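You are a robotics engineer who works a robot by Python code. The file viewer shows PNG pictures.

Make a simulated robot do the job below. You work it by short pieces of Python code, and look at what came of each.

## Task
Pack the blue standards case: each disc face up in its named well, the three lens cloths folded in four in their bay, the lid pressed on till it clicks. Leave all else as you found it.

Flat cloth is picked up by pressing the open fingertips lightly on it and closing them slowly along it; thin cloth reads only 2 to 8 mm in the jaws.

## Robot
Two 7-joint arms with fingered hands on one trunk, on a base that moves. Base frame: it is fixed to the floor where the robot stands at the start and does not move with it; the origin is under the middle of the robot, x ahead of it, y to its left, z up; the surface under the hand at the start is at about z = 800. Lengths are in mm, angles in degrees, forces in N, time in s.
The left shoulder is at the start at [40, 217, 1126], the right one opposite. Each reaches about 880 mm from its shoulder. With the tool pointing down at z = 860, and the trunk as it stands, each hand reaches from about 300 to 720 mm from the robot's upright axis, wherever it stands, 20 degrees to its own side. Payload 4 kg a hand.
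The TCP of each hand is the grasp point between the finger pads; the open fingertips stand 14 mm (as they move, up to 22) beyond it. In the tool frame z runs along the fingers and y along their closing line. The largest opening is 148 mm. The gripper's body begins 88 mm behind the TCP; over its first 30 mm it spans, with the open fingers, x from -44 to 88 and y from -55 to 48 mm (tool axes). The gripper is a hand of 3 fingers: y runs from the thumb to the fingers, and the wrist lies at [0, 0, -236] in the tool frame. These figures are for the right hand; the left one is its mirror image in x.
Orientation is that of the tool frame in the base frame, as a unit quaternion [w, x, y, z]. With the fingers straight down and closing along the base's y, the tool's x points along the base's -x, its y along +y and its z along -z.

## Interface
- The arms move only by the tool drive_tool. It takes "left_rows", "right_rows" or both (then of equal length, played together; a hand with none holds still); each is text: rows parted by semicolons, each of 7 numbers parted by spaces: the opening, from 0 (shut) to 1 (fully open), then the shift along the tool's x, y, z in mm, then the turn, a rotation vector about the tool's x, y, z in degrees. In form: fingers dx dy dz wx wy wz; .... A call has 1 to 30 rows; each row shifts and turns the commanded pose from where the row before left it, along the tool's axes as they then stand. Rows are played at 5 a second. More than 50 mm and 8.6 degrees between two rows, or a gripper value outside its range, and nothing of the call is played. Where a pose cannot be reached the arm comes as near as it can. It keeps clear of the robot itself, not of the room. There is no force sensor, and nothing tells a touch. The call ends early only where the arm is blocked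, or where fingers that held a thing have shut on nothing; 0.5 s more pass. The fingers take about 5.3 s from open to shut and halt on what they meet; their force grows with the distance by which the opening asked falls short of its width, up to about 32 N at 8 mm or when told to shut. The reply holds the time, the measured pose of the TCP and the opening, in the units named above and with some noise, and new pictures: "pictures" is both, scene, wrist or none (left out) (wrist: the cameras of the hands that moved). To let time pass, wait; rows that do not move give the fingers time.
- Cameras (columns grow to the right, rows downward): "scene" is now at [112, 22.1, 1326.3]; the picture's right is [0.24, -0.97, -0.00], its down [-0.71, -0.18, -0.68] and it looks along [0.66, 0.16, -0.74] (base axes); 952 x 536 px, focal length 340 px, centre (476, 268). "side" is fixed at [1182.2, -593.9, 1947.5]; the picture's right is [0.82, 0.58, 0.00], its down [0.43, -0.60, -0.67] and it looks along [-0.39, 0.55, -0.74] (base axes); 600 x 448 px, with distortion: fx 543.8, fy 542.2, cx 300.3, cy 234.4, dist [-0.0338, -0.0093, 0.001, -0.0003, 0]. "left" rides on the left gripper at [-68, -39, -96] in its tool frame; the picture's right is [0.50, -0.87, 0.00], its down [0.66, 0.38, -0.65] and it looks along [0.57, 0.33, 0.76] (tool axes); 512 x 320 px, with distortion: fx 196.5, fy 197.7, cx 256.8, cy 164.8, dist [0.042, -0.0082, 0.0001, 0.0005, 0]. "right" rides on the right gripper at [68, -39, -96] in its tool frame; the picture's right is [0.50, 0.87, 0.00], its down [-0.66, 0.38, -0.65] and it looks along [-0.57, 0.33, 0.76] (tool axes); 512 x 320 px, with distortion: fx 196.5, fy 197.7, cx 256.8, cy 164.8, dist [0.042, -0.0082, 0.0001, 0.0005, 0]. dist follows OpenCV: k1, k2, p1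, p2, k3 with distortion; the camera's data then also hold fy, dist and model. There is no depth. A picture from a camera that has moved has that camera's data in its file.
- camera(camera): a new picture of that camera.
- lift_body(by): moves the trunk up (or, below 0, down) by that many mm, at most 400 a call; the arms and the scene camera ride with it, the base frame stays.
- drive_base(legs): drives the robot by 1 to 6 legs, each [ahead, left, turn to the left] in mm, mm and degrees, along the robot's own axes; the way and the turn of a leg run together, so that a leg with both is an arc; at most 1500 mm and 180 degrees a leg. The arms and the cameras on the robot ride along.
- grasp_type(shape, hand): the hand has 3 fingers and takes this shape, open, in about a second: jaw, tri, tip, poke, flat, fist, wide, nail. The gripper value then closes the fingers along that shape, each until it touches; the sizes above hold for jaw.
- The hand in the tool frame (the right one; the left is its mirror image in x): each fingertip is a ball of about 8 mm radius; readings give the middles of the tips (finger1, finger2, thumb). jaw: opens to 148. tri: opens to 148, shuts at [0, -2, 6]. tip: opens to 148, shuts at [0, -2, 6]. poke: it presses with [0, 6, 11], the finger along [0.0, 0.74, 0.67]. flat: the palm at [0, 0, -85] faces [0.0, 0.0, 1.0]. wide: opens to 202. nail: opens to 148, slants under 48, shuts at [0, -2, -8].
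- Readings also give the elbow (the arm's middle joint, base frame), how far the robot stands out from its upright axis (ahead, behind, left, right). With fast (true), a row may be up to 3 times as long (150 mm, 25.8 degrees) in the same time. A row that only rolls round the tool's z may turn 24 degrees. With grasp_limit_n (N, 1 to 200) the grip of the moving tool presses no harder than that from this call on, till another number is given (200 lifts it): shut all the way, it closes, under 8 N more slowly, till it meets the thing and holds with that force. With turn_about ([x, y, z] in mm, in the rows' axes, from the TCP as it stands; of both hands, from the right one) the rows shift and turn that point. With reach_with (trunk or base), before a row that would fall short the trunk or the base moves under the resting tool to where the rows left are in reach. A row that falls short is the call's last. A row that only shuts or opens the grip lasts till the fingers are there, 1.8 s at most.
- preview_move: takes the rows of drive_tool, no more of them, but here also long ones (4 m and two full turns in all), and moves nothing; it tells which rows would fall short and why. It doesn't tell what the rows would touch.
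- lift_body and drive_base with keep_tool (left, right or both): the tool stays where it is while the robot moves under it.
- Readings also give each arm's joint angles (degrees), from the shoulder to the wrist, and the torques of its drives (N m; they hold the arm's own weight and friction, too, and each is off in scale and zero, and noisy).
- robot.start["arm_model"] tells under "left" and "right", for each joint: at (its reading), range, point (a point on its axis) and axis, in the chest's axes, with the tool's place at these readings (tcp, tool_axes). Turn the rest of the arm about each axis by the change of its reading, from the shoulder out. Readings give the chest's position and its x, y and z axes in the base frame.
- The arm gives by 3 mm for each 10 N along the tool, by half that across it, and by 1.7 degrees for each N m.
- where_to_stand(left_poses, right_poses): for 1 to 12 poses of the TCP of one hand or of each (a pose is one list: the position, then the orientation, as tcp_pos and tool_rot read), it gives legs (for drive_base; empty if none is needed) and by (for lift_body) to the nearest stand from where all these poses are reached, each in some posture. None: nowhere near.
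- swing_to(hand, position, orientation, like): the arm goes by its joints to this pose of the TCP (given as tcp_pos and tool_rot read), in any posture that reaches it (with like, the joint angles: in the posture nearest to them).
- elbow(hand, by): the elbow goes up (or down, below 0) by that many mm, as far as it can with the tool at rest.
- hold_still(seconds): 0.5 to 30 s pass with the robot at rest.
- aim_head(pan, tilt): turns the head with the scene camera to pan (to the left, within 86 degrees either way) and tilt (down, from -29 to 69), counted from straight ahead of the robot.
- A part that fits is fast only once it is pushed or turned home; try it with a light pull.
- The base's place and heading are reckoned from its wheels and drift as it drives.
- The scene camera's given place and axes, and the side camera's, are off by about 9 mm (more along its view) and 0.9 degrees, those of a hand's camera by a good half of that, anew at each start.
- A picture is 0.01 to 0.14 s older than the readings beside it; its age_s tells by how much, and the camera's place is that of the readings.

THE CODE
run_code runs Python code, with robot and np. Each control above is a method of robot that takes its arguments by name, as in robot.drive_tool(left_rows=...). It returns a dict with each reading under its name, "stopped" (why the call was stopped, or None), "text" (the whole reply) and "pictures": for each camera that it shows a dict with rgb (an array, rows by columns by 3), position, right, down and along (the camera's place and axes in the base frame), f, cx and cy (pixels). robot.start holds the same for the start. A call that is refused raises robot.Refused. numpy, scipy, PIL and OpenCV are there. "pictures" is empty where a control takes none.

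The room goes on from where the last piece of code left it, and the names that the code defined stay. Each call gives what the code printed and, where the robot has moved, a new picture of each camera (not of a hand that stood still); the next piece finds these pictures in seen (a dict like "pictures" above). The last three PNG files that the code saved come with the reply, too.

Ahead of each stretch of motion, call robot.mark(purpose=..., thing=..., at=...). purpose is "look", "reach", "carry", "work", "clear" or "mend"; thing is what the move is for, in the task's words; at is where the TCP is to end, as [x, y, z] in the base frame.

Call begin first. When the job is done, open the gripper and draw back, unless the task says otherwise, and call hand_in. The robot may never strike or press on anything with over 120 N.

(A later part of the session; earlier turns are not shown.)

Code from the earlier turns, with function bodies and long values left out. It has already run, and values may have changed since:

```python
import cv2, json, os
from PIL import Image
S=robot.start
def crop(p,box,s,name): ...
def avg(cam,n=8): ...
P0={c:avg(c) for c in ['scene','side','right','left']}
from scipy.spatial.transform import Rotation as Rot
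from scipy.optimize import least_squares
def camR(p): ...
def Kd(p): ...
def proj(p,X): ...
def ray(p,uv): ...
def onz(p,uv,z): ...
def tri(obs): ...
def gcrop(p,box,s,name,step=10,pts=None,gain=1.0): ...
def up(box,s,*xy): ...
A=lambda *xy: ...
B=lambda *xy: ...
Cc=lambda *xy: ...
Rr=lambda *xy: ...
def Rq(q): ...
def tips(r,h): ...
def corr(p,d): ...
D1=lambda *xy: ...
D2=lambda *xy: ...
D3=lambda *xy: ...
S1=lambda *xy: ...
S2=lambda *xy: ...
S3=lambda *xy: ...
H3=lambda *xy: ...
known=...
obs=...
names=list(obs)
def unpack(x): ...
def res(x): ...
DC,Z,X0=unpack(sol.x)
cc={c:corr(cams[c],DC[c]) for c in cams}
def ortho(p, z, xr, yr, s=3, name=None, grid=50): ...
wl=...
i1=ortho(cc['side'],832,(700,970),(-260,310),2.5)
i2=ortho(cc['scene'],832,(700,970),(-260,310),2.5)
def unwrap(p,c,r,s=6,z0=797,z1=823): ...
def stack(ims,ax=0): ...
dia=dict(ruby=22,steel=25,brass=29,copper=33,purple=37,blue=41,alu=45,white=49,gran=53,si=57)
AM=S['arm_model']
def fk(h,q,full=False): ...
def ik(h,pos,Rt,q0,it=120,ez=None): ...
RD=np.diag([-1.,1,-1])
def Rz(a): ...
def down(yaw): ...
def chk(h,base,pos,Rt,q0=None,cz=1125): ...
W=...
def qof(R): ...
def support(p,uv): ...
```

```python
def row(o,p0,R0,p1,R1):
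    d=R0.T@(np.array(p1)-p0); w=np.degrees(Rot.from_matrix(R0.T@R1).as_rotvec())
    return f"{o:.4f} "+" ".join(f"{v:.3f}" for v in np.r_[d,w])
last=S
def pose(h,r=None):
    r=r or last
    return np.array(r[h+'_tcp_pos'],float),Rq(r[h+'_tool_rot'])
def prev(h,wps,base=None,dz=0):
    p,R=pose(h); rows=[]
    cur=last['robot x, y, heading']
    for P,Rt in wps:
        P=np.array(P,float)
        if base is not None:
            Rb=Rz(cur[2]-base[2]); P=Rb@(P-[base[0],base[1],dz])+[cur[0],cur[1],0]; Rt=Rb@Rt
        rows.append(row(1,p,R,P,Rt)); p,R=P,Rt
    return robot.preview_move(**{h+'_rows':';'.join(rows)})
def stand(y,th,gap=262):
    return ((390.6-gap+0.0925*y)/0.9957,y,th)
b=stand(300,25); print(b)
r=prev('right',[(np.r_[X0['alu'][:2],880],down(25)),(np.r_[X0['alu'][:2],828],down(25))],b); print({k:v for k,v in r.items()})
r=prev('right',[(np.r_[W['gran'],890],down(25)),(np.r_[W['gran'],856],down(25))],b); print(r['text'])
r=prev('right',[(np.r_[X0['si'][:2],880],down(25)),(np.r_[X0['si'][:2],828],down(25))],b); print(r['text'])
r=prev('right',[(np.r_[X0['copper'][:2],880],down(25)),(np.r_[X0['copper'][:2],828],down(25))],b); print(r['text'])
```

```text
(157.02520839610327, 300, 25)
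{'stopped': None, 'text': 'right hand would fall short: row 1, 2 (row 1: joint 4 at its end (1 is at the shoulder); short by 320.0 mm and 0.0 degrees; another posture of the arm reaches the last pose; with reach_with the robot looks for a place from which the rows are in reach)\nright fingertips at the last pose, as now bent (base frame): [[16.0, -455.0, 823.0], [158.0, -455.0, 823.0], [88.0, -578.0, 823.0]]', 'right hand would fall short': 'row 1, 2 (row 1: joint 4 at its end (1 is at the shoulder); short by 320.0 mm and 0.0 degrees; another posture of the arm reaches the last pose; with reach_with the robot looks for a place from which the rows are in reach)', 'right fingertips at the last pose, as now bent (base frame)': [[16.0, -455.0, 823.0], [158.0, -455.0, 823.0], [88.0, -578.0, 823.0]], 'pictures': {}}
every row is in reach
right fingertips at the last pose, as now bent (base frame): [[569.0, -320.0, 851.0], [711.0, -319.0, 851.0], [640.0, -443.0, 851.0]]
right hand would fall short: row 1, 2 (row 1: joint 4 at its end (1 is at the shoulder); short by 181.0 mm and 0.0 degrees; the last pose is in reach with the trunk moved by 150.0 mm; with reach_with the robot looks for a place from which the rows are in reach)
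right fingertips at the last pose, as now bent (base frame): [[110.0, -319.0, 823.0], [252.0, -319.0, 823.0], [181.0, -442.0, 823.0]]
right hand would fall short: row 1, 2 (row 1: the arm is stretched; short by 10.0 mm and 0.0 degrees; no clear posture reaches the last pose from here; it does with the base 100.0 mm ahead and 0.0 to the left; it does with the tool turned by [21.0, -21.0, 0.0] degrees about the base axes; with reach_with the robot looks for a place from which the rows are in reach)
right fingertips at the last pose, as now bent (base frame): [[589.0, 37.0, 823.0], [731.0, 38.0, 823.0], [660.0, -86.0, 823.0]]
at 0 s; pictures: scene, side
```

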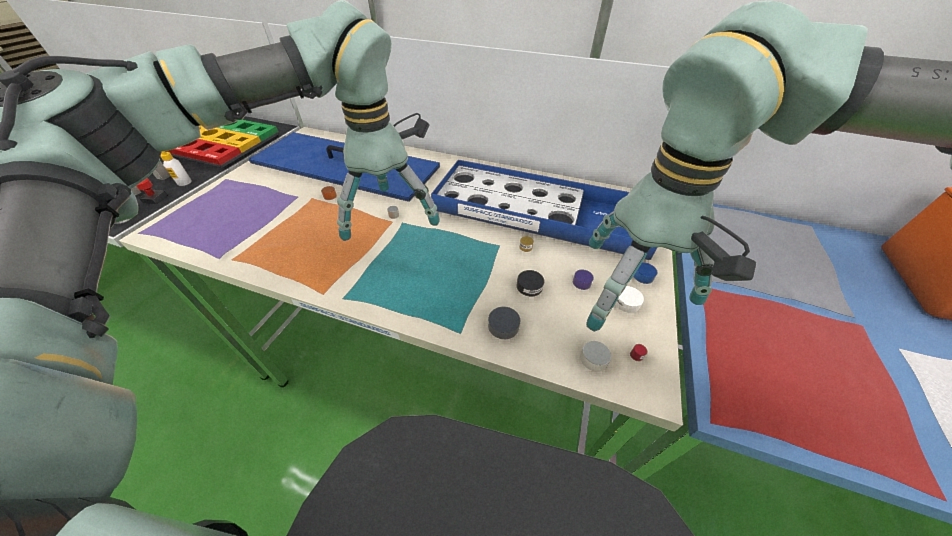

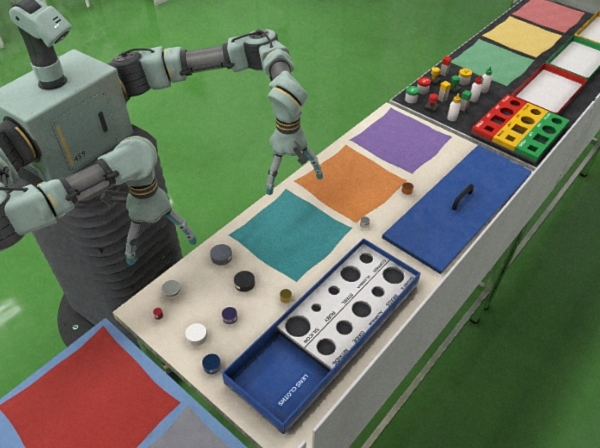

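```python
def short(r):
    t=r['text'].split('\n')[0]
    return 'ok' if t.startswith('every') else t[28:150]
for y,th in [(280,20),(300,25),(330,25),(280,30),(330,30),(360,30)]:
    b=stand(y,th); print(np.round(b))
    for n in ['si','alu','ruby','gran','blue','white']:
        D=X0[n][:2]; Wn=W[n]
        first=np.r_[Rz(th)[:2,:2]@[520,-300]+b[:2],950]
        wps=[(first,down(th)),(np.r_[Wn,900],down(th)),(np.r_[Wn,856],down(th)),(np.r_[Wn,900],down(th)),(np.r_[D,900],down(th)),(np.r_[D,828],down(th))]
        print('  ',n,short(prev('right',wps,b)))
```

```text
[155. 280.  20.]
   si  row 5, 6 (row 5: joint 4 at its end (1 is at the shoulder); short by 58.0 mm and 0.0 degrees; the last pose is in reach w
   alu ok
   ruby ok
   gran ok
   blue ok
   white ok
[157. 300.  25.]
   si  row 5, 6 (row 5: joint 4 at its end (1 is at the shoulder); short by 68.0 mm and 0.0 degrees; the last pose is in reach w
   alu ok
   ruby ok
   gran ok
   blue ok
   white ok
[160. 330.  25.]
   si  row 5, 6 (row 5: joint 4 at its end (1 is at the shoulder); short by 59.0 mm and 0.0 degrees; the last pose is in reach w
   alu ok
   ruby ok
   gran ok
   blue ok
   white ok
[155. 280.  30.]
   si  row 5, 6 (row 5: joint 4 at its end (1 is at the shoulder); short by 84.0 mm and 0.0 degrees; the last pose is in reach w
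   alu ok
   ruby ok
   gran ok
   blue ok
   white ok
[160. 330.  30.]
   si  row 5, 6 (row 5: joint 4 at its end (1 is at the shoulder); short by 67.0 mm and 0.0 degrees; the last pose is in reach w
   alu ok
   ruby ok
   gran ok
   blue ok
   white ok
[163. 360.  30.]
   si  row 5, 6 (row 5: joint 4 at its end (1 is at the shoulder); short by 53.0 mm and 0.0 degrees; the last pose is in reach w
   alu ok
   ruby ok
   gran ok
   blue ok
   white ok
at 0 s; pictures: scene, side
```

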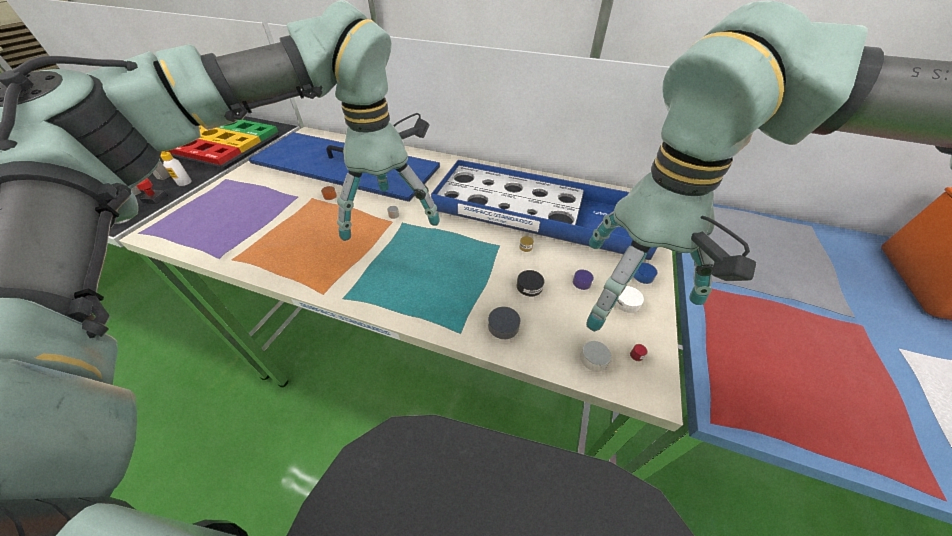

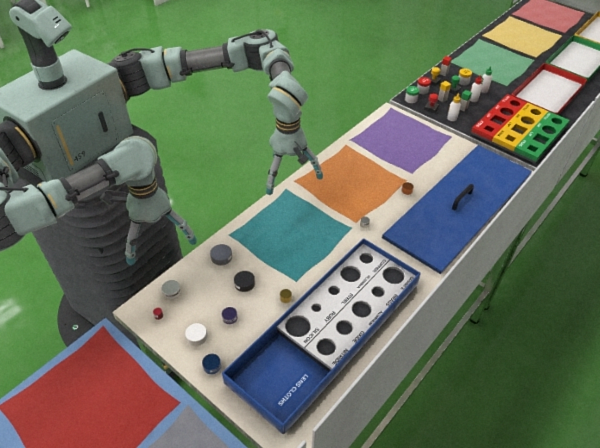

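```python
from scipy.spatial.transform import Slerp
CMD={h:pose(h,S) for h in('left','right')}
CMD['right']=(CMD['right'][0],CMD['right'][1])
OPN={'left':1.0,'right':1.0}
LOG=[]
def path(p0,pts,rad=40):
    P=[np.array(p0,float)]+[np.array(p,float) for p in pts]
    out=[P[0]]
    for i in range(1,len(P)-1):
        a,b,c=P[i-1],P[i],P[i+1]
        la,lc_=np.linalg.norm(b-a),np.linalg.norm(c-b)
        if la<1e-6 or lc_<1e-6: continue
        r1=min(rad,la*(.5 if i>1 else .8)); r2=min(rad,lc_*(.5 if i<len(P)-2 else .8))
        s=b+(a-b)/la*r1; e=b+(c-b)/lc_*r2
        for t in np.linspace(0,1,12): out.append((1-t)**2*s+2*t*(1-t)*b+t*t*e)
    out.append(P[-1]); out=np.array(out)
    L=np.r_[0,np.cumsum(np.linalg.norm(np.diff(out,axis=0),axis=1))]
    return out,L
def prof(n,ramp=3):
    v=np.array([min(1,(i+1)/(ramp+.5),(n-i)/(ramp+.5)) for i in range(n)])
    return np.cumsum(v)/v.sum()
def plan(h,pts,R1=None,o=None,v=200,rad=40,n=None,rw=(0,1),ow=(0,1),start=None,nmin=2):
    p0,R0=start or CMD[h]; R1=R0 if R1 is None else R1; o0=OPN[h]; o=o0 if o is None else o
    Pth,L=path(p0,pts,rad); ang=np.degrees(Rot.from_matrix(R0.T@R1).magnitude())
    if n is None:
        n=nmin
        while True:
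            s=prof(n); ds=np.diff(np.r_[0,s]).max()
            if ds*L[-1]<=v/5 and ds*ang/(rw[1]-rw[0])<=8.0: break
            n+=1
    s=prof(n); sl=Slerp([0,1],Rot.from_matrix([R0,R1])); out=[]
    for i,t in enumerate(s):
        p=np.array([np.interp(t*L[-1],L,Pth[:,k]) for k in range(3)]) if L[-1]>0 else p0.copy()
        R=sl(np.clip((t-rw[0])/(rw[1]-rw[0]),0,1)).as_matrix()
        out.append((o if (i+1)/n>=ow[0] else o0,p,R))
    return out
def torows(h,tr):
    p,R=CMD[h]; rows=[]
    for o,p1,R1 in tr:
        rows.append(row(o,p,R,p1,R1)); p,R=p1,R1
    return ';'.join(rows)
def report(r,hs):
    for h in hs:
        p,R=pose(h,r); e=np.degrees(Rot.from_matrix(R@CMD[h][1].T).as_rotvec())
        print(h,'t',r['time'],'tcp',p,'err',p-CMD[h][0],np.round(e,1),'w',r[h+'_grip_width'],'tips',r[h+'_fingertips'],'q',np.round(r[h+'_joint angles']).astype(int).tolist())
    if r['stopped']: print('STOPPED',r['stopped'])
    ex=[l for l in r['text'].split('\n') if not l.startswith(('time','left_','right_','trunk travel','robot x','stands out','chest','head pan'))]
    if ex: print(ex)
def play(right=None,left=None,quiet=False,**kw):
    global last
    trs={h:t for h,t in(('right',right),('left',left)) if t}
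    n=max(len(t) for t in trs.values())
    for h in trs: trs[h]=list(trs[h])+[trs[h][-1]]*(n-len(trs[h]))
    for i in range(0,n,30):
        r=robot.drive_tool(**{h+'_rows':torows(h,t[i:i+30]) for h,t in trs.items()},**kw)
        for h,t in trs.items():
            o,p,R=t[i:i+30][-1]; CMD[h]=(p,R); OPN[h]=o
        last=r; LOG.append(r)
        if r['stopped'] or 'short' in r['text']: 
            report(r,trs); raise RuntimeError('stopped: '+str(r['stopped']))
    if not quiet: report(r,trs)
    return r
def pv(right=None,left=None):
    trs={h:t for h,t in(('right',right),('left',left)) if t}
    n=max(len(t) for t in trs.values())
    for h in trs:
        t=list(trs[h])+[trs[h][-1]]*(n-len(trs[h]))
        if n>30: t=[t[int(round(i))] for i in np.linspace(0,n-1,30)]
        trs[h]=t
    return robot.preview_move(**{h+'_rows':torows(h,t) for h,t in trs.items()})['text'].split('\n')[0]
VIEWS=[]
def snap(cams_,n=4,tag=''):
    out={}
    for c in cams_:
        q=avg(c,n); q['cam']=c; q['tag']=tag; q['read']=last; out[c]=q; VIEWS.append(q)
    return out
for c in P0: P0[c].update(cam=c,tag='start',read=S); VIEWS.append(P0[c])
tr=plan('right',[(470,35,935),(473.8,50.4,880)],down(15),o=.54,v=130)
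print(len(tr),pv(right=tr+plan('right',[(473.8,50.4,828)],start=tr[-1][1:])))
robot.mark(purpose='reach',thing='silicon disc',at=[473.8,50.4,828])
r=play(right=tr)
V1=snap(['right','scene','side'],tag='si_hover')
gcrop(V1['right'],(0,0,512,320),3,'a.png',gain=1.2)
```

```text
11 every row is in reach
right t 3.4 tcp [472.5  49.4 880.7] err [-1.3 -1.   0.7] [-0.1  0.2 -0.3] w 79.2 tips [[40.8, 24.5, 5.8], [-40.4, 23.6, 6.3], [0.4, -47.6, 6.2]] q [96, 5, -100, 89, -113, 97, 129]
["right joints allow a turn about the tool's z of: [70.0, -300.0]"]
at 3 s; pictures: scene, right, side, a.png
```

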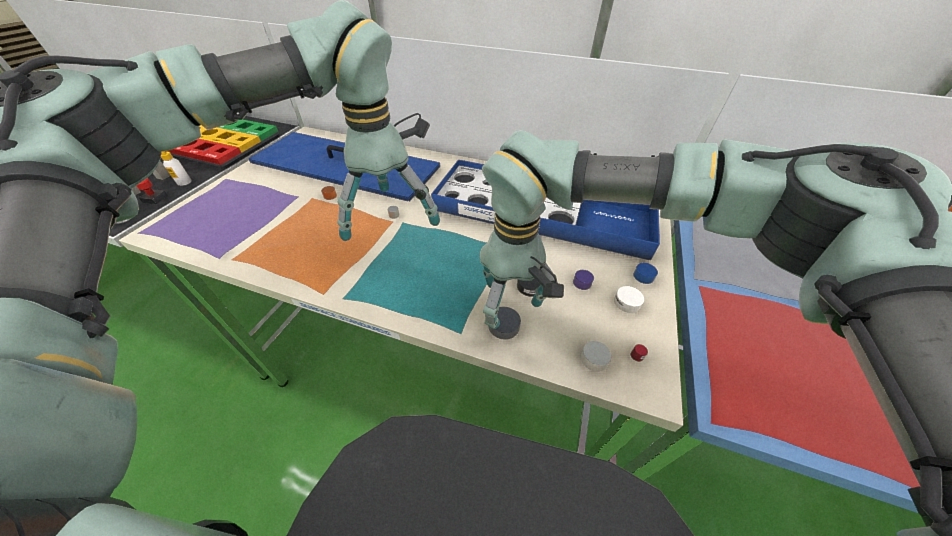

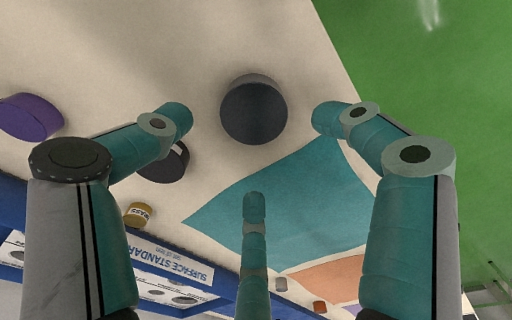

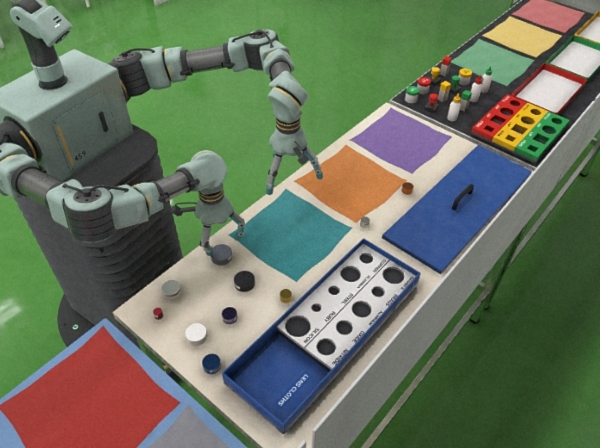

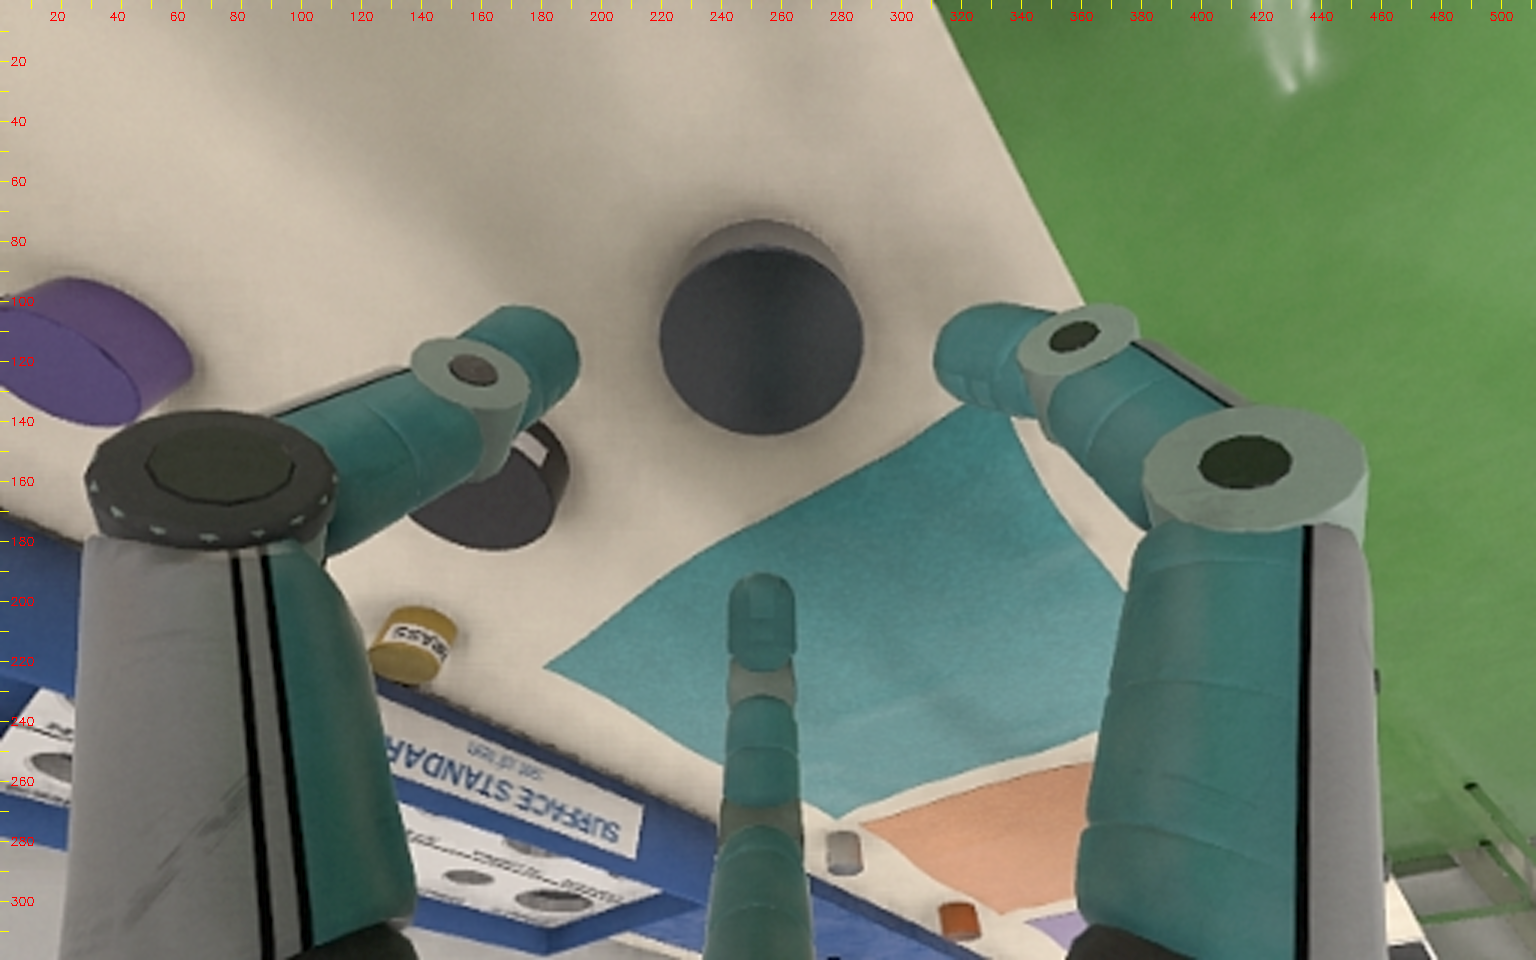

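```python
def avg(cam,n=4,verbose=False):
    ps=[robot.camera(camera=cam)['pictures'][cam] for i in range(n)]
    q=dict(ps[-1]); q['f32']=np.mean([p['rgb'].astype(np.float32) for p in ps],0); q['rgb']=np.clip(q['f32']+.5,0,255).astype(np.uint8)
    for k in('position','right','down','along'):
        a=np.array([p[k] for p in ps]); q[k]=a.mean(0)
        if verbose: print(k,a.std(0).round(4).tolist())
    return q
q=avg('right',6,True); q2=avg('scene',4,True)
from scipy.ndimage import map_coordinates, gaussian_filter1d
def samp(p,uv):
    im=p.get('f32',p['rgb']); uv=np.asarray(uv)
    return np.stack([map_coordinates(im[...,k].astype(np.float32),[uv[...,1],uv[...,0]],order=1,mode='nearest') for k in range(3)],-1)
def edges(p,X,Xout,w=3.0,ming=6,pol=0):
    """X: 3D points on predicted edge; Xout: points slightly outside. returns pixel edge points + ok mask"""
    u=proj(p,X); tg=np.gradient(u,axis=0); nrm=np.c_[tg[:,1],-tg[:,0]]; nrm/=np.linalg.norm(nrm,axis=1)[:,None]+1e-9
    nrm*=np.sign(((proj(p,Xout)-u)*nrm).sum(1))[:,None]
    ts=np.arange(-w-1,w+1.01,.1); uv=u[:,None]+ts[None,:,None]*nrm[:,None]
    I=samp(p,uv); G=gaussian_filter1d(I,5,axis=1,order=1)*10
    g=np.linalg.norm(G,axis=2) if pol==0 else np.clip(pol*G.sum(2)/1.73,0,None)
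    g[:,:10]=0; g[:,-10:]=0
    k=g.argmax(1); H,Wd=p['rgb'].shape[:2]
    e=u+ts[k][:,None]*nrm
    ok=(g.max(1)>ming)&(k>11)&(k<len(ts)-12)&(e[:,0]>2)&(e[:,0]<Wd-3)&(e[:,1]>2)&(e[:,1]<H-3)
    return e,ok
def circ(c,r,z,an): return np.c_[c[0]+r*np.cos(an),c[1]+r*np.sin(an),np.full(len(an),z)]
def disc_edges(p,c,r,zt,zb,w=3):
    a0=np.arctan2(p['position'][1]-c[1],p['position'][0]-c[0]); d=np.hypot(*(p['position'][:2]-c[:2]))
    hw=np.arccos(min(1,r/d))
    out=[]
    an=a0+np.linspace(hw+.05,2*np.pi-hw-.05,30)
    e,ok=edges(p,circ(c,r,zt,an),circ(c,r+1,zt,an),w); out.append(e[ok])
    an=a0+np.linspace(-hw+.15,hw-.15,20)
    e,ok=edges(p,circ(c,r,zb,an),circ(c,r+1,zb,an),w); out.append(e[ok])
    return out
def C(v): return corr(v,DC[v['cam']])
v=C(V1['right']); P=[]
for n in dia:
    if ((X0[n]-v['position'])@v['along'])>50: P+=list(proj(v,circ(X0[n],dia[n]/2,820,np.linspace(0,6.28,40))))+list(proj(v,circ(X0[n],dia[n]/2,799.5,np.linspace(0,6.28,40))))
P+=list(proj(v,[X0[n] for n in X0 if n[:3] in('tea','or_','cas','pu_')]))+list(proj(v,tips(last,'right')))
gcrop(v,(0,0,512,320),3,'a.png',pts=[p for p in P if np.all(np.abs(p)<2000)],gain=1.2)
```

```text
position [0.0, 0.0, 0.0]
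right [0.0, 0.0, 0.0]
down [0.0, 0.0, 0.0]
along [0.0, 0.0, 0.0]
position [0.0, 0.0, 0.0]
right [0.0, 0.0, 0.0]
down [0.0, 0.0, 0.0]
along [0.0, 0.0, 0.0]
at 3 s; pictures: a.png
```

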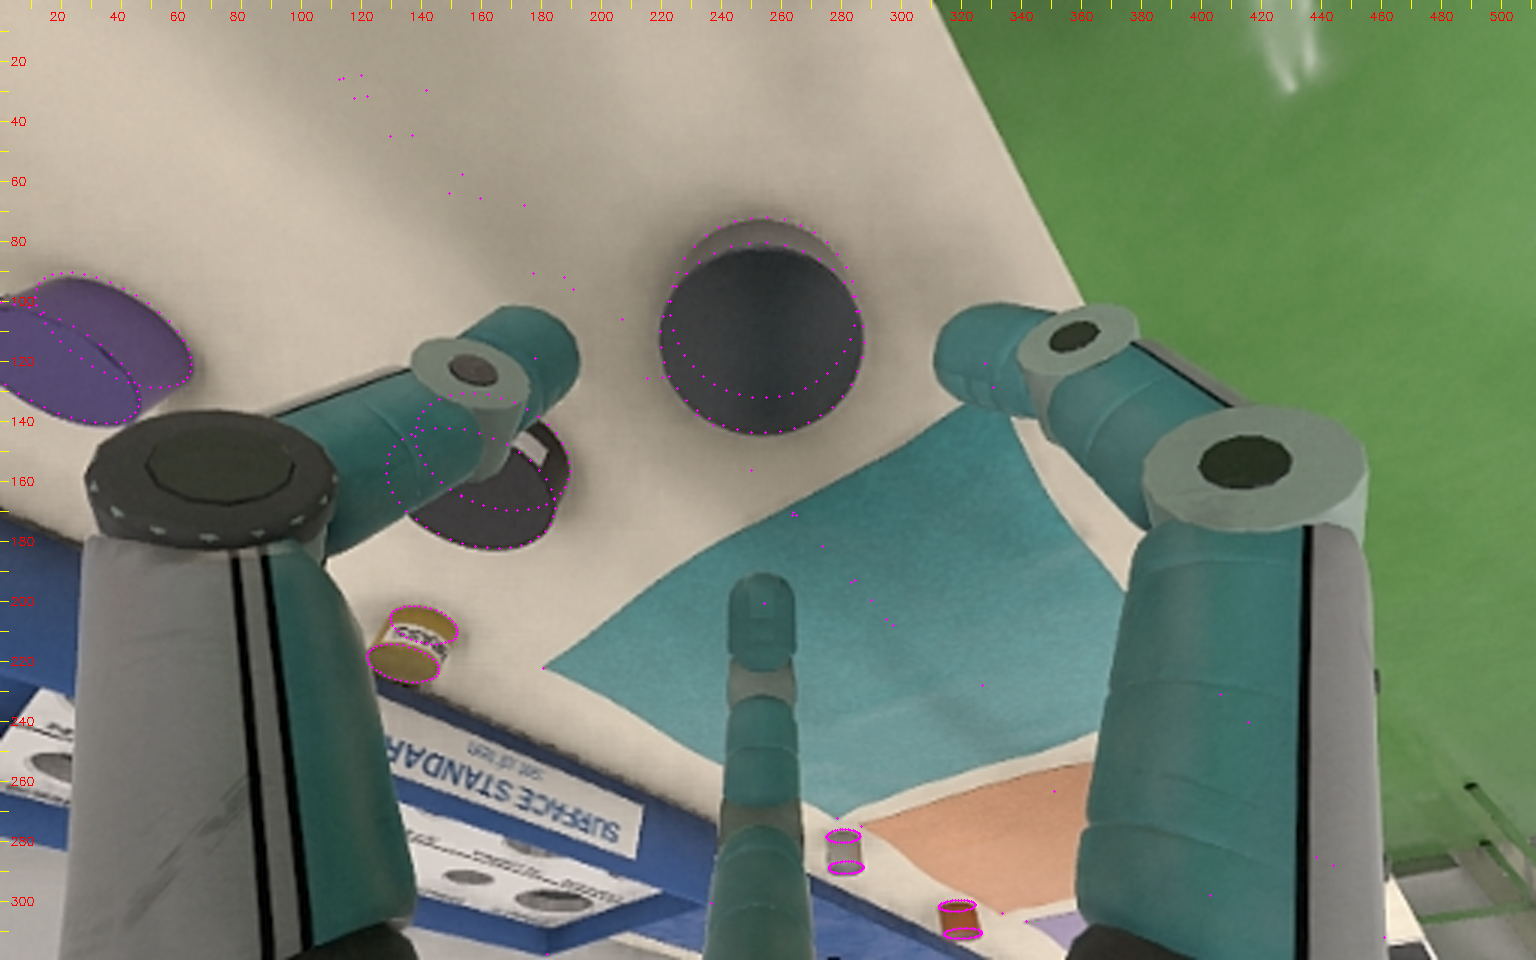

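```python
# general bundle adjustment: parameters by name
PAR={};PRI={}
def addp(k,v,sig=None,mean=None):
    if k not in PAR: PAR[k]=np.array(v,float).ravel()
    if sig is not None: PRI[k]=(np.array(v if mean is None else mean,float).ravel(),np.array(sig,float))
for c in DC: addp('cam_'+c,DC[c],(1 if c in('scene','side') else .6)*np.array([6,6,10,.6,.6,.6]),np.zeros(6))
addp('z',[799.3,820,834.3,849.7,813.3]) # table, disc top, insert, rim, lid
ZI={'t0':0,'t':0,'d':1,'i':2,'c':3,'l':4}
for n in dia: addp('d_'+n,[*X0[n][:2],dia[n]/2],[50,50,3]); addp('w_'+n,[*W[n],dia[n]/2+1.5],[50,50,3])
addp('st0',[0,0,0],[1e-3,1e-3,1e-4])
STAND='st0'; STC={'st0':np.zeros(3)}
def world(v,P=None):
    P=P or PAR
    q=corr(v,P['cam_'+v['cam']]+(P['v_'+v['id']] if 'v_'+v.get('id','') in P else 0))
    if v['cam']!='side':
        s=P[v['st']]; R=Rz(s[2]); c=STC[v['st']]
        q['position']=R@(q['position']-c)+c+[s[0],s[1],0]
        for k in('right','down','along'): q[k]=R@q[k]
    return q
def reg(v):
    if 'id' in v: return v
    v['id']=v['cam']+'_'+v['tag']; v['st']=STAND
    if v['cam']!='side': addp('v_'+v['id'],np.zeros(6),[.35,.35,.35,.07,.07,.07] if v['cam']!='scene' else [.3,.3,.3,.04,.04,.04])
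    return v
OB=[] # (kind, view, key, data, sigma)
for v in VIEWS: reg(v)
for n in names:
    if obs[n][0]!='d':
        addp('p_'+n,X0[n][:2])
        for c,uv in obs[n][1]: OB.append(('pt',P0[c],('p_'+n,obs[n][0]),uv,.5))
for c,Pt,uv in known: OB.append(('known',P0[c],Pt,uv,2.5 if c in('left','right') else .8))
def zof(P,cl): return P['z'][ZI[cl]]+(1.2 if cl=='t' else 0)
def ray0(v,uv):
    K,d=Kd(v); n=cv2.undistortPointsIter(np.array(uv,float).reshape(-1,1,2),K,d,None,None,(3,50,1e-9)).reshape(-1,2); return np.c_[n,np.ones(len(n))]
def add_circle(v,key,cl,e,sig=1.0):
    if len(e)<4: return
    q=world(v); c=PAR[key]; z=zof(PAR,cl); X=onz(q,e,z); d=X[:,:2]-c[:2]; d/=np.linalg.norm(d,axis=1)[:,None]
    d3=np.c_[d,np.zeros(len(d))]; t3=np.c_[-d[:,1],d[:,0],np.zeros(len(d))]
    a=proj(q,X+d3*.5)-proj(q,X-d3*.5); t=proj(q,X+t3*.5)-proj(q,X-t3*.5); t/=np.linalg.norm(t,axis=1)[:,None]
    sc_=np.abs(a[:,0]*t[:,1]-a[:,1]*t[:,0])
    OB.append(('circ',v,(key,cl),(ray0(v,e),sc_),sig))
def oneres(o,P,WV):
    kind,v,key,dat,sig=o; q=WV[v['id']]
    if kind=='pt': return (proj(q,np.r_[P[key[0]],zof(P,key[1])])[0]-dat)/sig
    if kind=='pt3': return (proj(q,P[key])[0]-dat)/sig
    if kind=='known':
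        s=P[v['st']]; c=STC[v['st']]
        return (proj(q,Rz(s[2])@(key-c)+c+[s[0],s[1],0])[0]-dat)/sig
    if kind=='circ':
        d=dat[0]@q['R']; z=zof(P,key[1]); X=q['position'][:2]+d[:,:2]*((z-q['position'][2])/d[:,2])[:,None]; c=P[key[0]]
        bias=P['b_'+v['cam']][0]*(1 if key[0][0]=='d' else -1)
        return ((np.linalg.norm(X-c[:2],axis=1)-c[2])*dat[1]-bias*0)/sig
for c in DC: addp('b_'+c,[0],[.3])
def deps(o):
    kind,v,key,dat,sig=o; d={'cam_'+v['cam'],'v_'+v['id'],v['st'],'z'}
    if kind in('pt','circ'): d.add(key[0])
    if kind=='pt3': d.add(key)
    return d
def solve(iters=6,free=None,obs_=None):
    O=obs_ or OB; vs={o[1]['id']:o[1] for o in O}; D=[deps(o) for o in O]
    keys=[k for k in PAR if any(k in d for d in D) and (free is None or free(k))]
    idx={};n=0
    for k in keys: idx[k]=n; n+=len(PAR[k])
    def wv(ids,P):
        o={}
        for i in ids: q=world(vs[i],P); q['R']=camR(q); o[i]=q
        return o
    for it in range(iters):
        WV=wv(vs,PAR); r0=[oneres(o,PAR,WV) for o in O]; off=np.r_[0,np.cumsum([len(r) for r in r0])]; R0=np.concatenate(r0)
        J=np.zeros((len(R0),n))
        for k in keys:
            oi=[i for i,d in enumerate(D) if k in d]; ids={O[i][1]['id'] for i in oi}
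            for j in range(len(PAR[k])):
                P=dict(PAR); P[k]=PAR[k].copy(); P[k][j]+=1e-3
                W2=wv(ids,P) if k[:2] in('ca','v_','st') else WV
                for i in oi: J[off[i]:off[i+1],idx[k]+j]=(oneres(O[i],P,W2)-r0[i])/1e-3
        w=1/(1+(R0/(1.0 if it>1 else 4))**2); H=J.T@(J*w[:,None]); g=J.T@(w*R0)
        for k in keys:
            s=slice(idx[k],idx[k]+len(PAR[k]))
            if k in PRI: m,sg=PRI[k]; H[s,s]+=np.diag(1/sg**2); g[s]+=(PAR[k]-m)/sg**2
        H+=1e-6*np.eye(n); dx=-np.linalg.solve(H,g)
        for k in keys: PAR[k]=PAR[k]+dx[idx[k]:idx[k]+len(PAR[k])]
    sd_=np.sqrt(np.diag(np.linalg.inv(H)))
    print('median |r|',np.median(np.abs(R0)).round(2),'n',len(R0))
    return {k:sd_[idx[k]:idx[k]+len(PAR[k])] for k in keys}
def add_disc(v,n,w=2.5,keep=None):
    q=world(v); c=PAR['d_'+n]; et,eb=disc_edges(q,c[:2],c[2],PAR['z'][1],PAR['z'][0],w)
    add_circle(v,'d_'+n,'d',et)
    if n not in('white','alu','steel'): add_circle(v,'d_'+n,'t0',eb,1.5)
    return list(et)+list(eb)
def add_well(v,n,w=2.0,near_only=False,sig=1.0):
    q=world(v); c=PAR['w_'+n]; a0=np.arctan2(q['position'][1]-c[1],q['position'][0]-c[0])
    an=a0+(np.linspace(-1.6,1.6,24) if near_only else np.linspace(-np.pi,np.pi,40,endpoint=False))
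    e,ok=edges(q,circ(c,c[2],PAR['z'][2],an),circ(c,c[2]+1,PAR['z'][2],an),w,ming=15,pol=1)
    add_circle(v,'w_'+n,'i',e[ok],sig); return list(e[ok])
E={}
E['sd']=sum([add_disc(P0['side'],n,2) for n in dia],[])+sum([add_well(P0['side'],n,near_only=True) for n in dia],[])
E['sc']=sum([add_disc(V1['scene'],n,2) for n in ['ruby','alu','purple','white','blue','copper','steel']],[])+sum([add_disc(P0['scene'],n,2) for n in ['si','gran','brass']],[])+sum([add_well(P0['scene'],n,near_only=True) for n in ['gran','brass','alu','purple','blue']],[])
E['r0']=sum([add_disc(P0['right'],n,2) for n in dia if n!='copper'],[])
E['r1']=sum([add_disc(V1['right'],n,2.5) for n in ['si','brass','purple','steel','copper']],[])
add_disc(P0['left'],'si',4)
for n,xy in dict(teal_fr=(543,667),teal_fl=(836,819),or_fr=(860,826),or_fl=(1001,914),pu_fr=(1025,921),case_fl=(546,955)).items(): OB.append(('pt',V1['right'],('p_'+n,obs[n][0]),H3(xy),.6))
SD=solve()
def showp(pre):
    for k in PAR:
        if k.startswith(pre) and k in SD: print(k,np.round(PAR[k],2).tolist(),np.round(SD[k],2).tolist())
showp(('cam','z','d_','w_','v_'))
gcrop(P0['side'],(140,170,440,400),4,'a.png',pts=E['sd'])
gcrop(P0['right'],(110,30,400,300),4,'b.png',pts=E['r0'])
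```

```text
median |r| 0.1 n 2010
cam_scene [6.34, -1.8, 0.42, 0.9, 0.17, -0.68] [1.43, 1.22, 1.04, 0.12, 0.13, 0.09]
cam_side [1.15, 1.56, 8.06, -0.76, 0.25, -0.34] [3.48, 2.54, 2.85, 0.1, 0.14, 0.11]
cam_right [3.06, -1.64, 2.15, -0.16, -0.04, 0.17] [0.71, 0.66, 0.81, 0.09, 0.11, 0.12]
cam_left [-2.59, -0.59, -5.81, 0.21, -0.04, -0.31] [1.03, 1.16, 0.87, 0.24, 0.17, 0.14]
z [800.06, 821.12, 834.14, 850.01, 813.89] [0.88, 0.86, 1.13, 1.08, 1.49]
d_ruby [471.33, -183.14, 10.7] [0.81, 0.62, 0.17]
w_ruby [785.84, 45.09, 11.53] [1.43, 1.54, 0.9]
d_steel [725.96, 379.29, 12.63] [1.18, 1.28, 0.41]
w_steel [792.19, 114.13, 13.91] [1.43, 1.66, 0.93]
d_brass [694.91, 42.61, 14.58] [0.96, 0.69, 0.24]
w_brass [884.0, 174.98, 15.75] [1.37, 1.24, 0.55]
d_copper [758.47, 575.94, 16.47] [1.44, 1.76, 0.41]
w_copper [804.58, 250.79, 17.37] [1.46, 1.88, 0.96]
d_purple [617.86, -84.95, 18.56] [0.87, 0.63, 0.2]
w_purple [871.21, 37.45, 19.66] [1.34, 1.1, 0.51]
d_blue [669.56, -209.7, 20.48] [1.09, 0.78, 0.24]
w_blue [865.08, -30.86, 21.85] [1.34, 1.07, 0.49]
d_alu [446.23, -111.47, 22.43] [0.77, 0.58, 0.25]
w_alu [877.46, 106.29, 23.65] [1.34, 1.16, 0.52]
d_white [588.09, -172.3, 24.8] [0.95, 0.68, 0.27]
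w_white [798.46, 182.32, 25.64] [1.45, 1.79, 0.99]
d_gran [580.75, 17.88, 26.42] [0.8, 0.59, 0.26]
w_gran [890.16, 243.07, 27.4] [1.4, 1.33, 0.57]
d_si [473.3, 50.78, 28.69] [0.63, 0.53, 0.16]
w_si [779.52, -23.15, 29.84] [1.47, 1.48, 0.94]
v_scene_start [0.05, -0.01, -0.05, 0.01, 0.0, 0.0] [0.28, 0.28, 0.29, 0.03, 0.03, 0.04]
v_right_start [0.04, 0.09, -0.01, -0.02, -0.01, 0.01] [0.31, 0.31, 0.32, 0.06, 0.06, 0.06]
v_left_start [-0.02, -0.01, -0.02, 0.01, -0.0, -0.01] [0.35, 0.35, 0.35, 0.07, 0.07, 0.07]
v_right_si_hover [-0.02, -0.11, 0.02, 0.02, 0.01, -0.0] [0.31, 0.31, 0.32, 0.06, 0.06, 0.06]
v_scene_si_hover [-0.03, 0.01, 0.05, -0.0, -0.0, -0.01] [0.28, 0.28, 0.29, 0.03, 0.03, 0.04]
at 3 s; pictures: a.png, b.png
```

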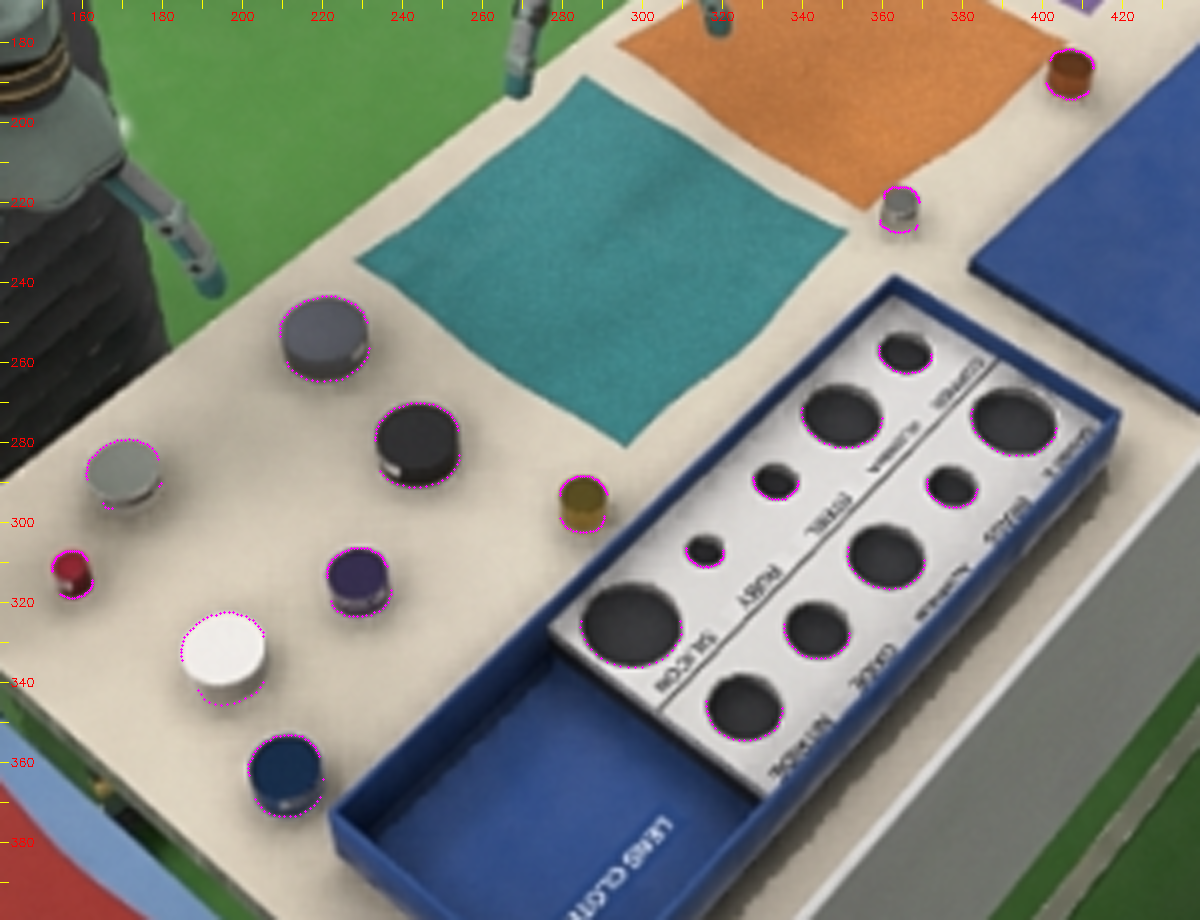

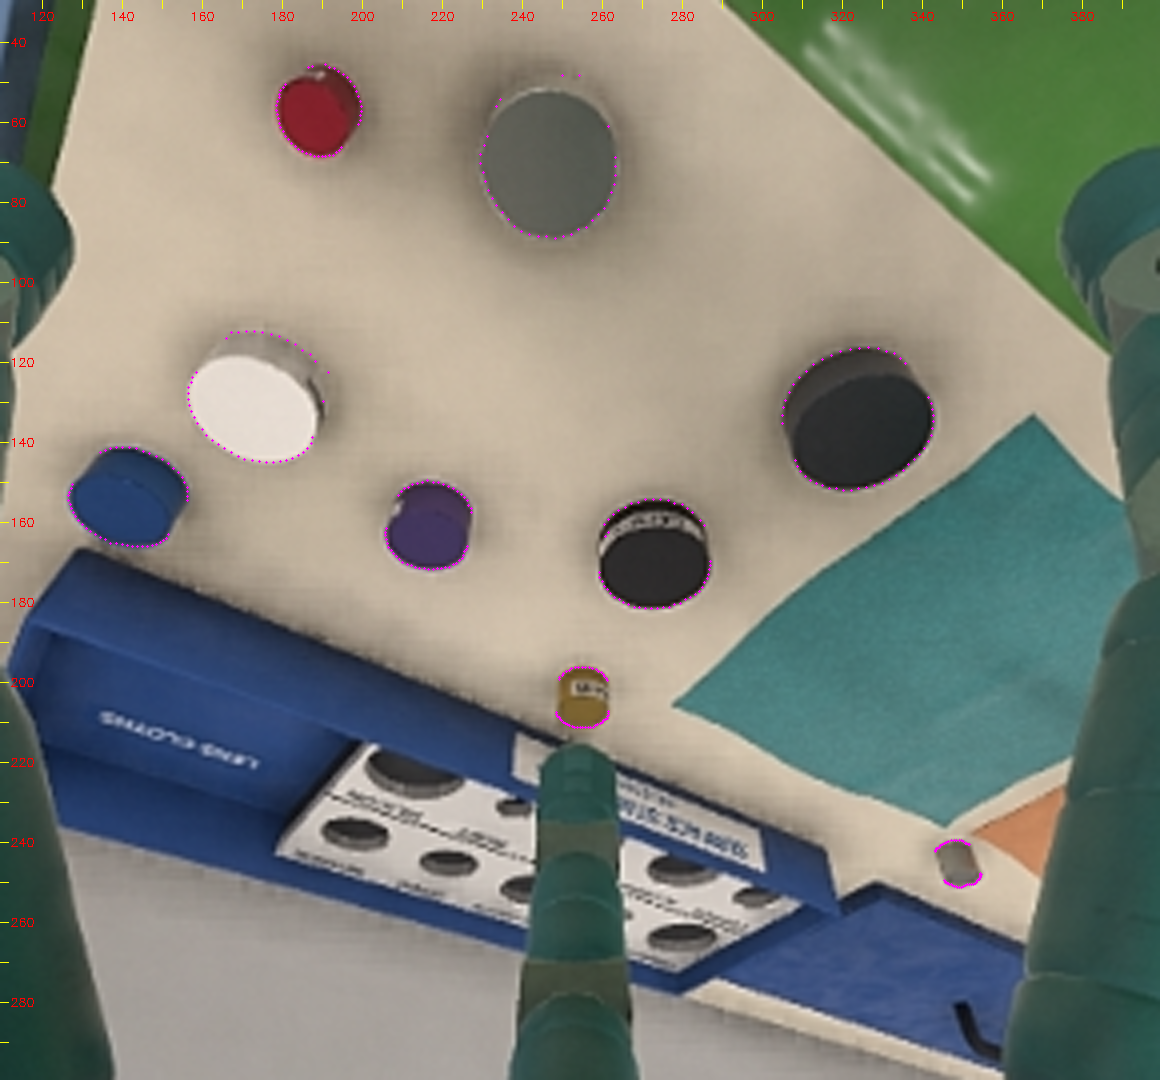

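```python
def hold(h,o,n=1): return [(o,)+CMD[h]]*n
def camtool(v):
    # tool pose from the told camera pose
    sg=1 if v['cam']=='right' else -1
    v0=P0[v['cam']]; return None
tgt=np.array([473.3,50.8,820.5])
tr=plan('right',[tgt+[.7,.5,0]],v=90)
r=play(right=tr)
r=play(right=hold('right',0.30,2),grasp_limit_n=12)
V2=snap(['right'],tag='si_grip')
v=world(reg(V2['right'])); c=PAR['d_si']; an=np.linspace(0,6.28,60)
gcrop(v,(100,40,420,280),4,'a.png',pts=list(proj(v,circ(c,c[2],PAR['z'][1],an)))+list(proj(v,circ(c,c[2],PAR['z'][0],an)))+list(proj(v,tips(last,'right'))),gain=1.3)
```

```text
right t 5.1 tcp [473.1  50.8 821.5] err [-0.9 -0.5  1. ] [-0.3  0.2 -0.3] w 79.2 tips [[40.8, 24.5, 5.8], [-40.4, 23.6, 6.3], [0.4, -47.6, 6.2]] q [90, 4, -102, 88, -117, 93, 131]
["right joints allow a turn about the tool's z of: [70.0, -300.0]"]
right t 6.3 tcp [472.4  50.8 821.1] err [-1.6 -0.5  0.6] [-0.3  0.2 -0.3] w 53.8 tips [[29.2, 17.0, 4.9], [-30.3, 17.5, 5.3], [-0.3, -34.0, 6.5]] q [90, 4, -102, 88, -117, 93, 131]
["right joints allow a turn about the tool's z of: [70.0, -300.0]"]
at 6 s; pictures: scene, right, side, a.png
```

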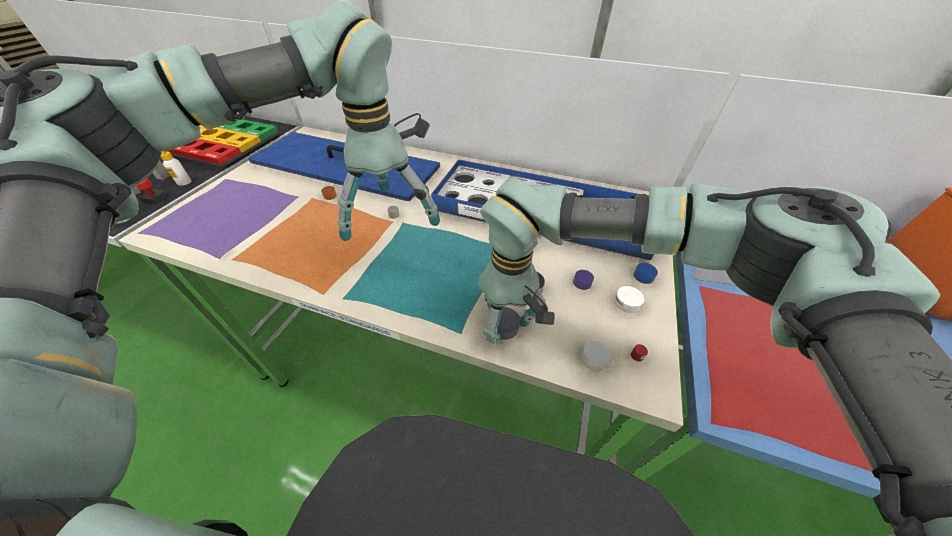

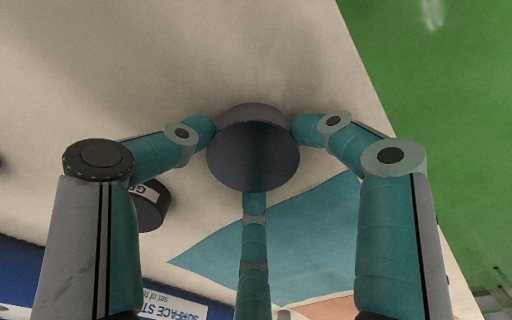

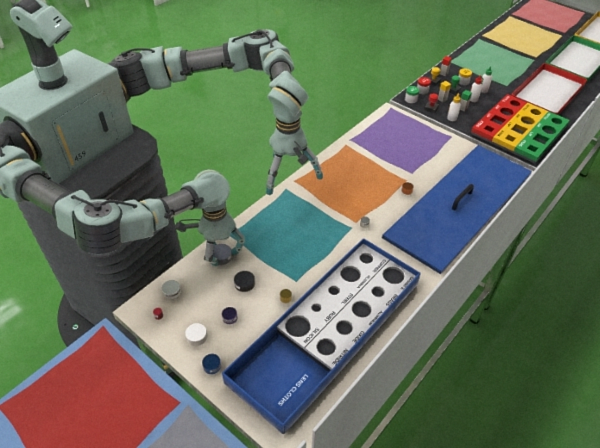

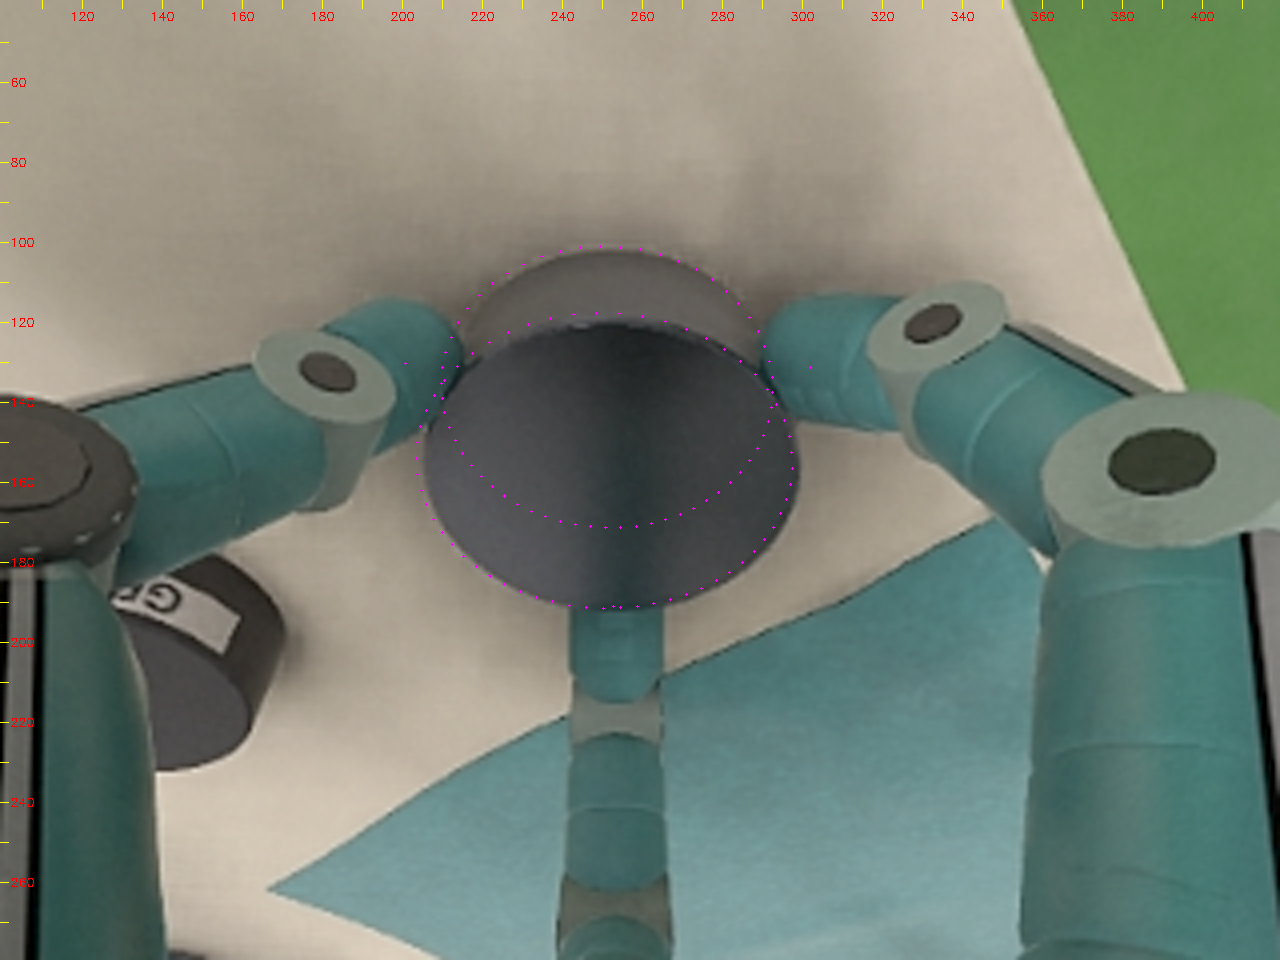

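```python
def toolpose_from_cam(v):
    h=v['cam']; sg=1 if h=='right' else -1
    return None
def held(v,rad,z0=0.5,w=4,show=None):
    """fit the held disc's top circle (and bottom arc) in the told tool frame"""
    h=v['cam']; p,R=pose(h,v['read']); q=corr(v,PAR['cam_'+h]); q=dict(q)
    q['position']=R.T@(q['position']-p)
    for k in('right','down','along'): q[k]=R.T@q[k]
    x=np.array([0,0,z0,rad]); a0=np.arctan2(q['position'][1],q['position'][0])
    for it in range(3):
        an=a0+np.r_[np.linspace(1.35,2*np.pi-1.35,50)]
        e1,ok1=edges(q,circ(x,x[3],x[2],an),circ(x,x[3]+1,x[2],an),w if it==0 else 2,ming=4)
        an=a0+np.linspace(-.7,.7,20)
        e2,ok2=edges(q,circ(x,x[3],x[2]+20,an),circ(x,x[3]+1,x[2]+20,an),w if it==0 else 2,ming=3)
        e3,ok3=edges(q,circ(x,x[3],x[2],an),circ(x,x[3]+1,x[2],an),w if it==0 else 2,ming=3)
        et=np.r_[e1[ok1],e3[ok3]]; eb=e2[ok2]
        def f(y):
            r1=np.linalg.norm(onz(q,et,y[2])[:,:2]-y[:2],axis=1)-y[3]
            r2=np.linalg.norm(onz(q,eb,y[2]+20)[:,:2]-y[:2],axis=1)-y[3] if len(eb) else []
            return np.r_[r1,np.array(r2)*.5,(y[3]-rad)*6,(y[2]-z0)*.3]
        s=least_squares(f,x,loss='cauchy',f_scale=.25); x=s.x
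    if show: gcrop(v,(150,60,360,240),5,show,pts=list(et)+list(eb),gain=1.3)
    return x,np.median(np.abs(s.fun))
def tipc(r,h):
    T=np.array(r[h+'_fingertips'])[:,:2]; A_=2*(T[1:]-T[0]); b_=(T[1:]**2).sum(1)-(T[0]**2).sum(); c=np.linalg.solve(A_,b_); return c,np.linalg.norm(T[0]-c)
print(held(V2['right'],28.5,1.0),tipc(last,'right'))
robot.mark(purpose='carry',thing='silicon disc',at=[779.5,-23,848])
r=play(right=plan('right',[CMD['right'][0]+[0,0,25],(490,20,915)],v=150,rad=20))
V3=snap(['right'],tag='si_up')
print(held(V3['right'],28.5,1.0,show='a.png'),tipc(last,'right'))
```

```text
(array([ 0.4,  0.5, -1.7, 28.5]), np.float64(0.10664056882209039)) (array([-0.7,  0.3]), np.float64(34.26131115310445))
right t 8.0 tcp [489.   19.2 916.4] err [-1.  -0.8  1.4] [-0.1  0.2 -0.3] w 54.3 tips [[29.2, 17.0, 4.9], [-30.3, 17.5, 5.3], [-0.5, -34.1, 5.2]] q [100, 9, -99, 89, -111, 100, 123]
["right joints allow a turn about the tool's z of: [80.0, -290.0]"]
(array([-0. ,  0.3, -1.5, 28.5]), np.float64(0.09954908049036604)) (array([-0.7,  0.2]), np.float64(34.29393022882165))
at 8 s; pictures: scene, right, side, a.png
```

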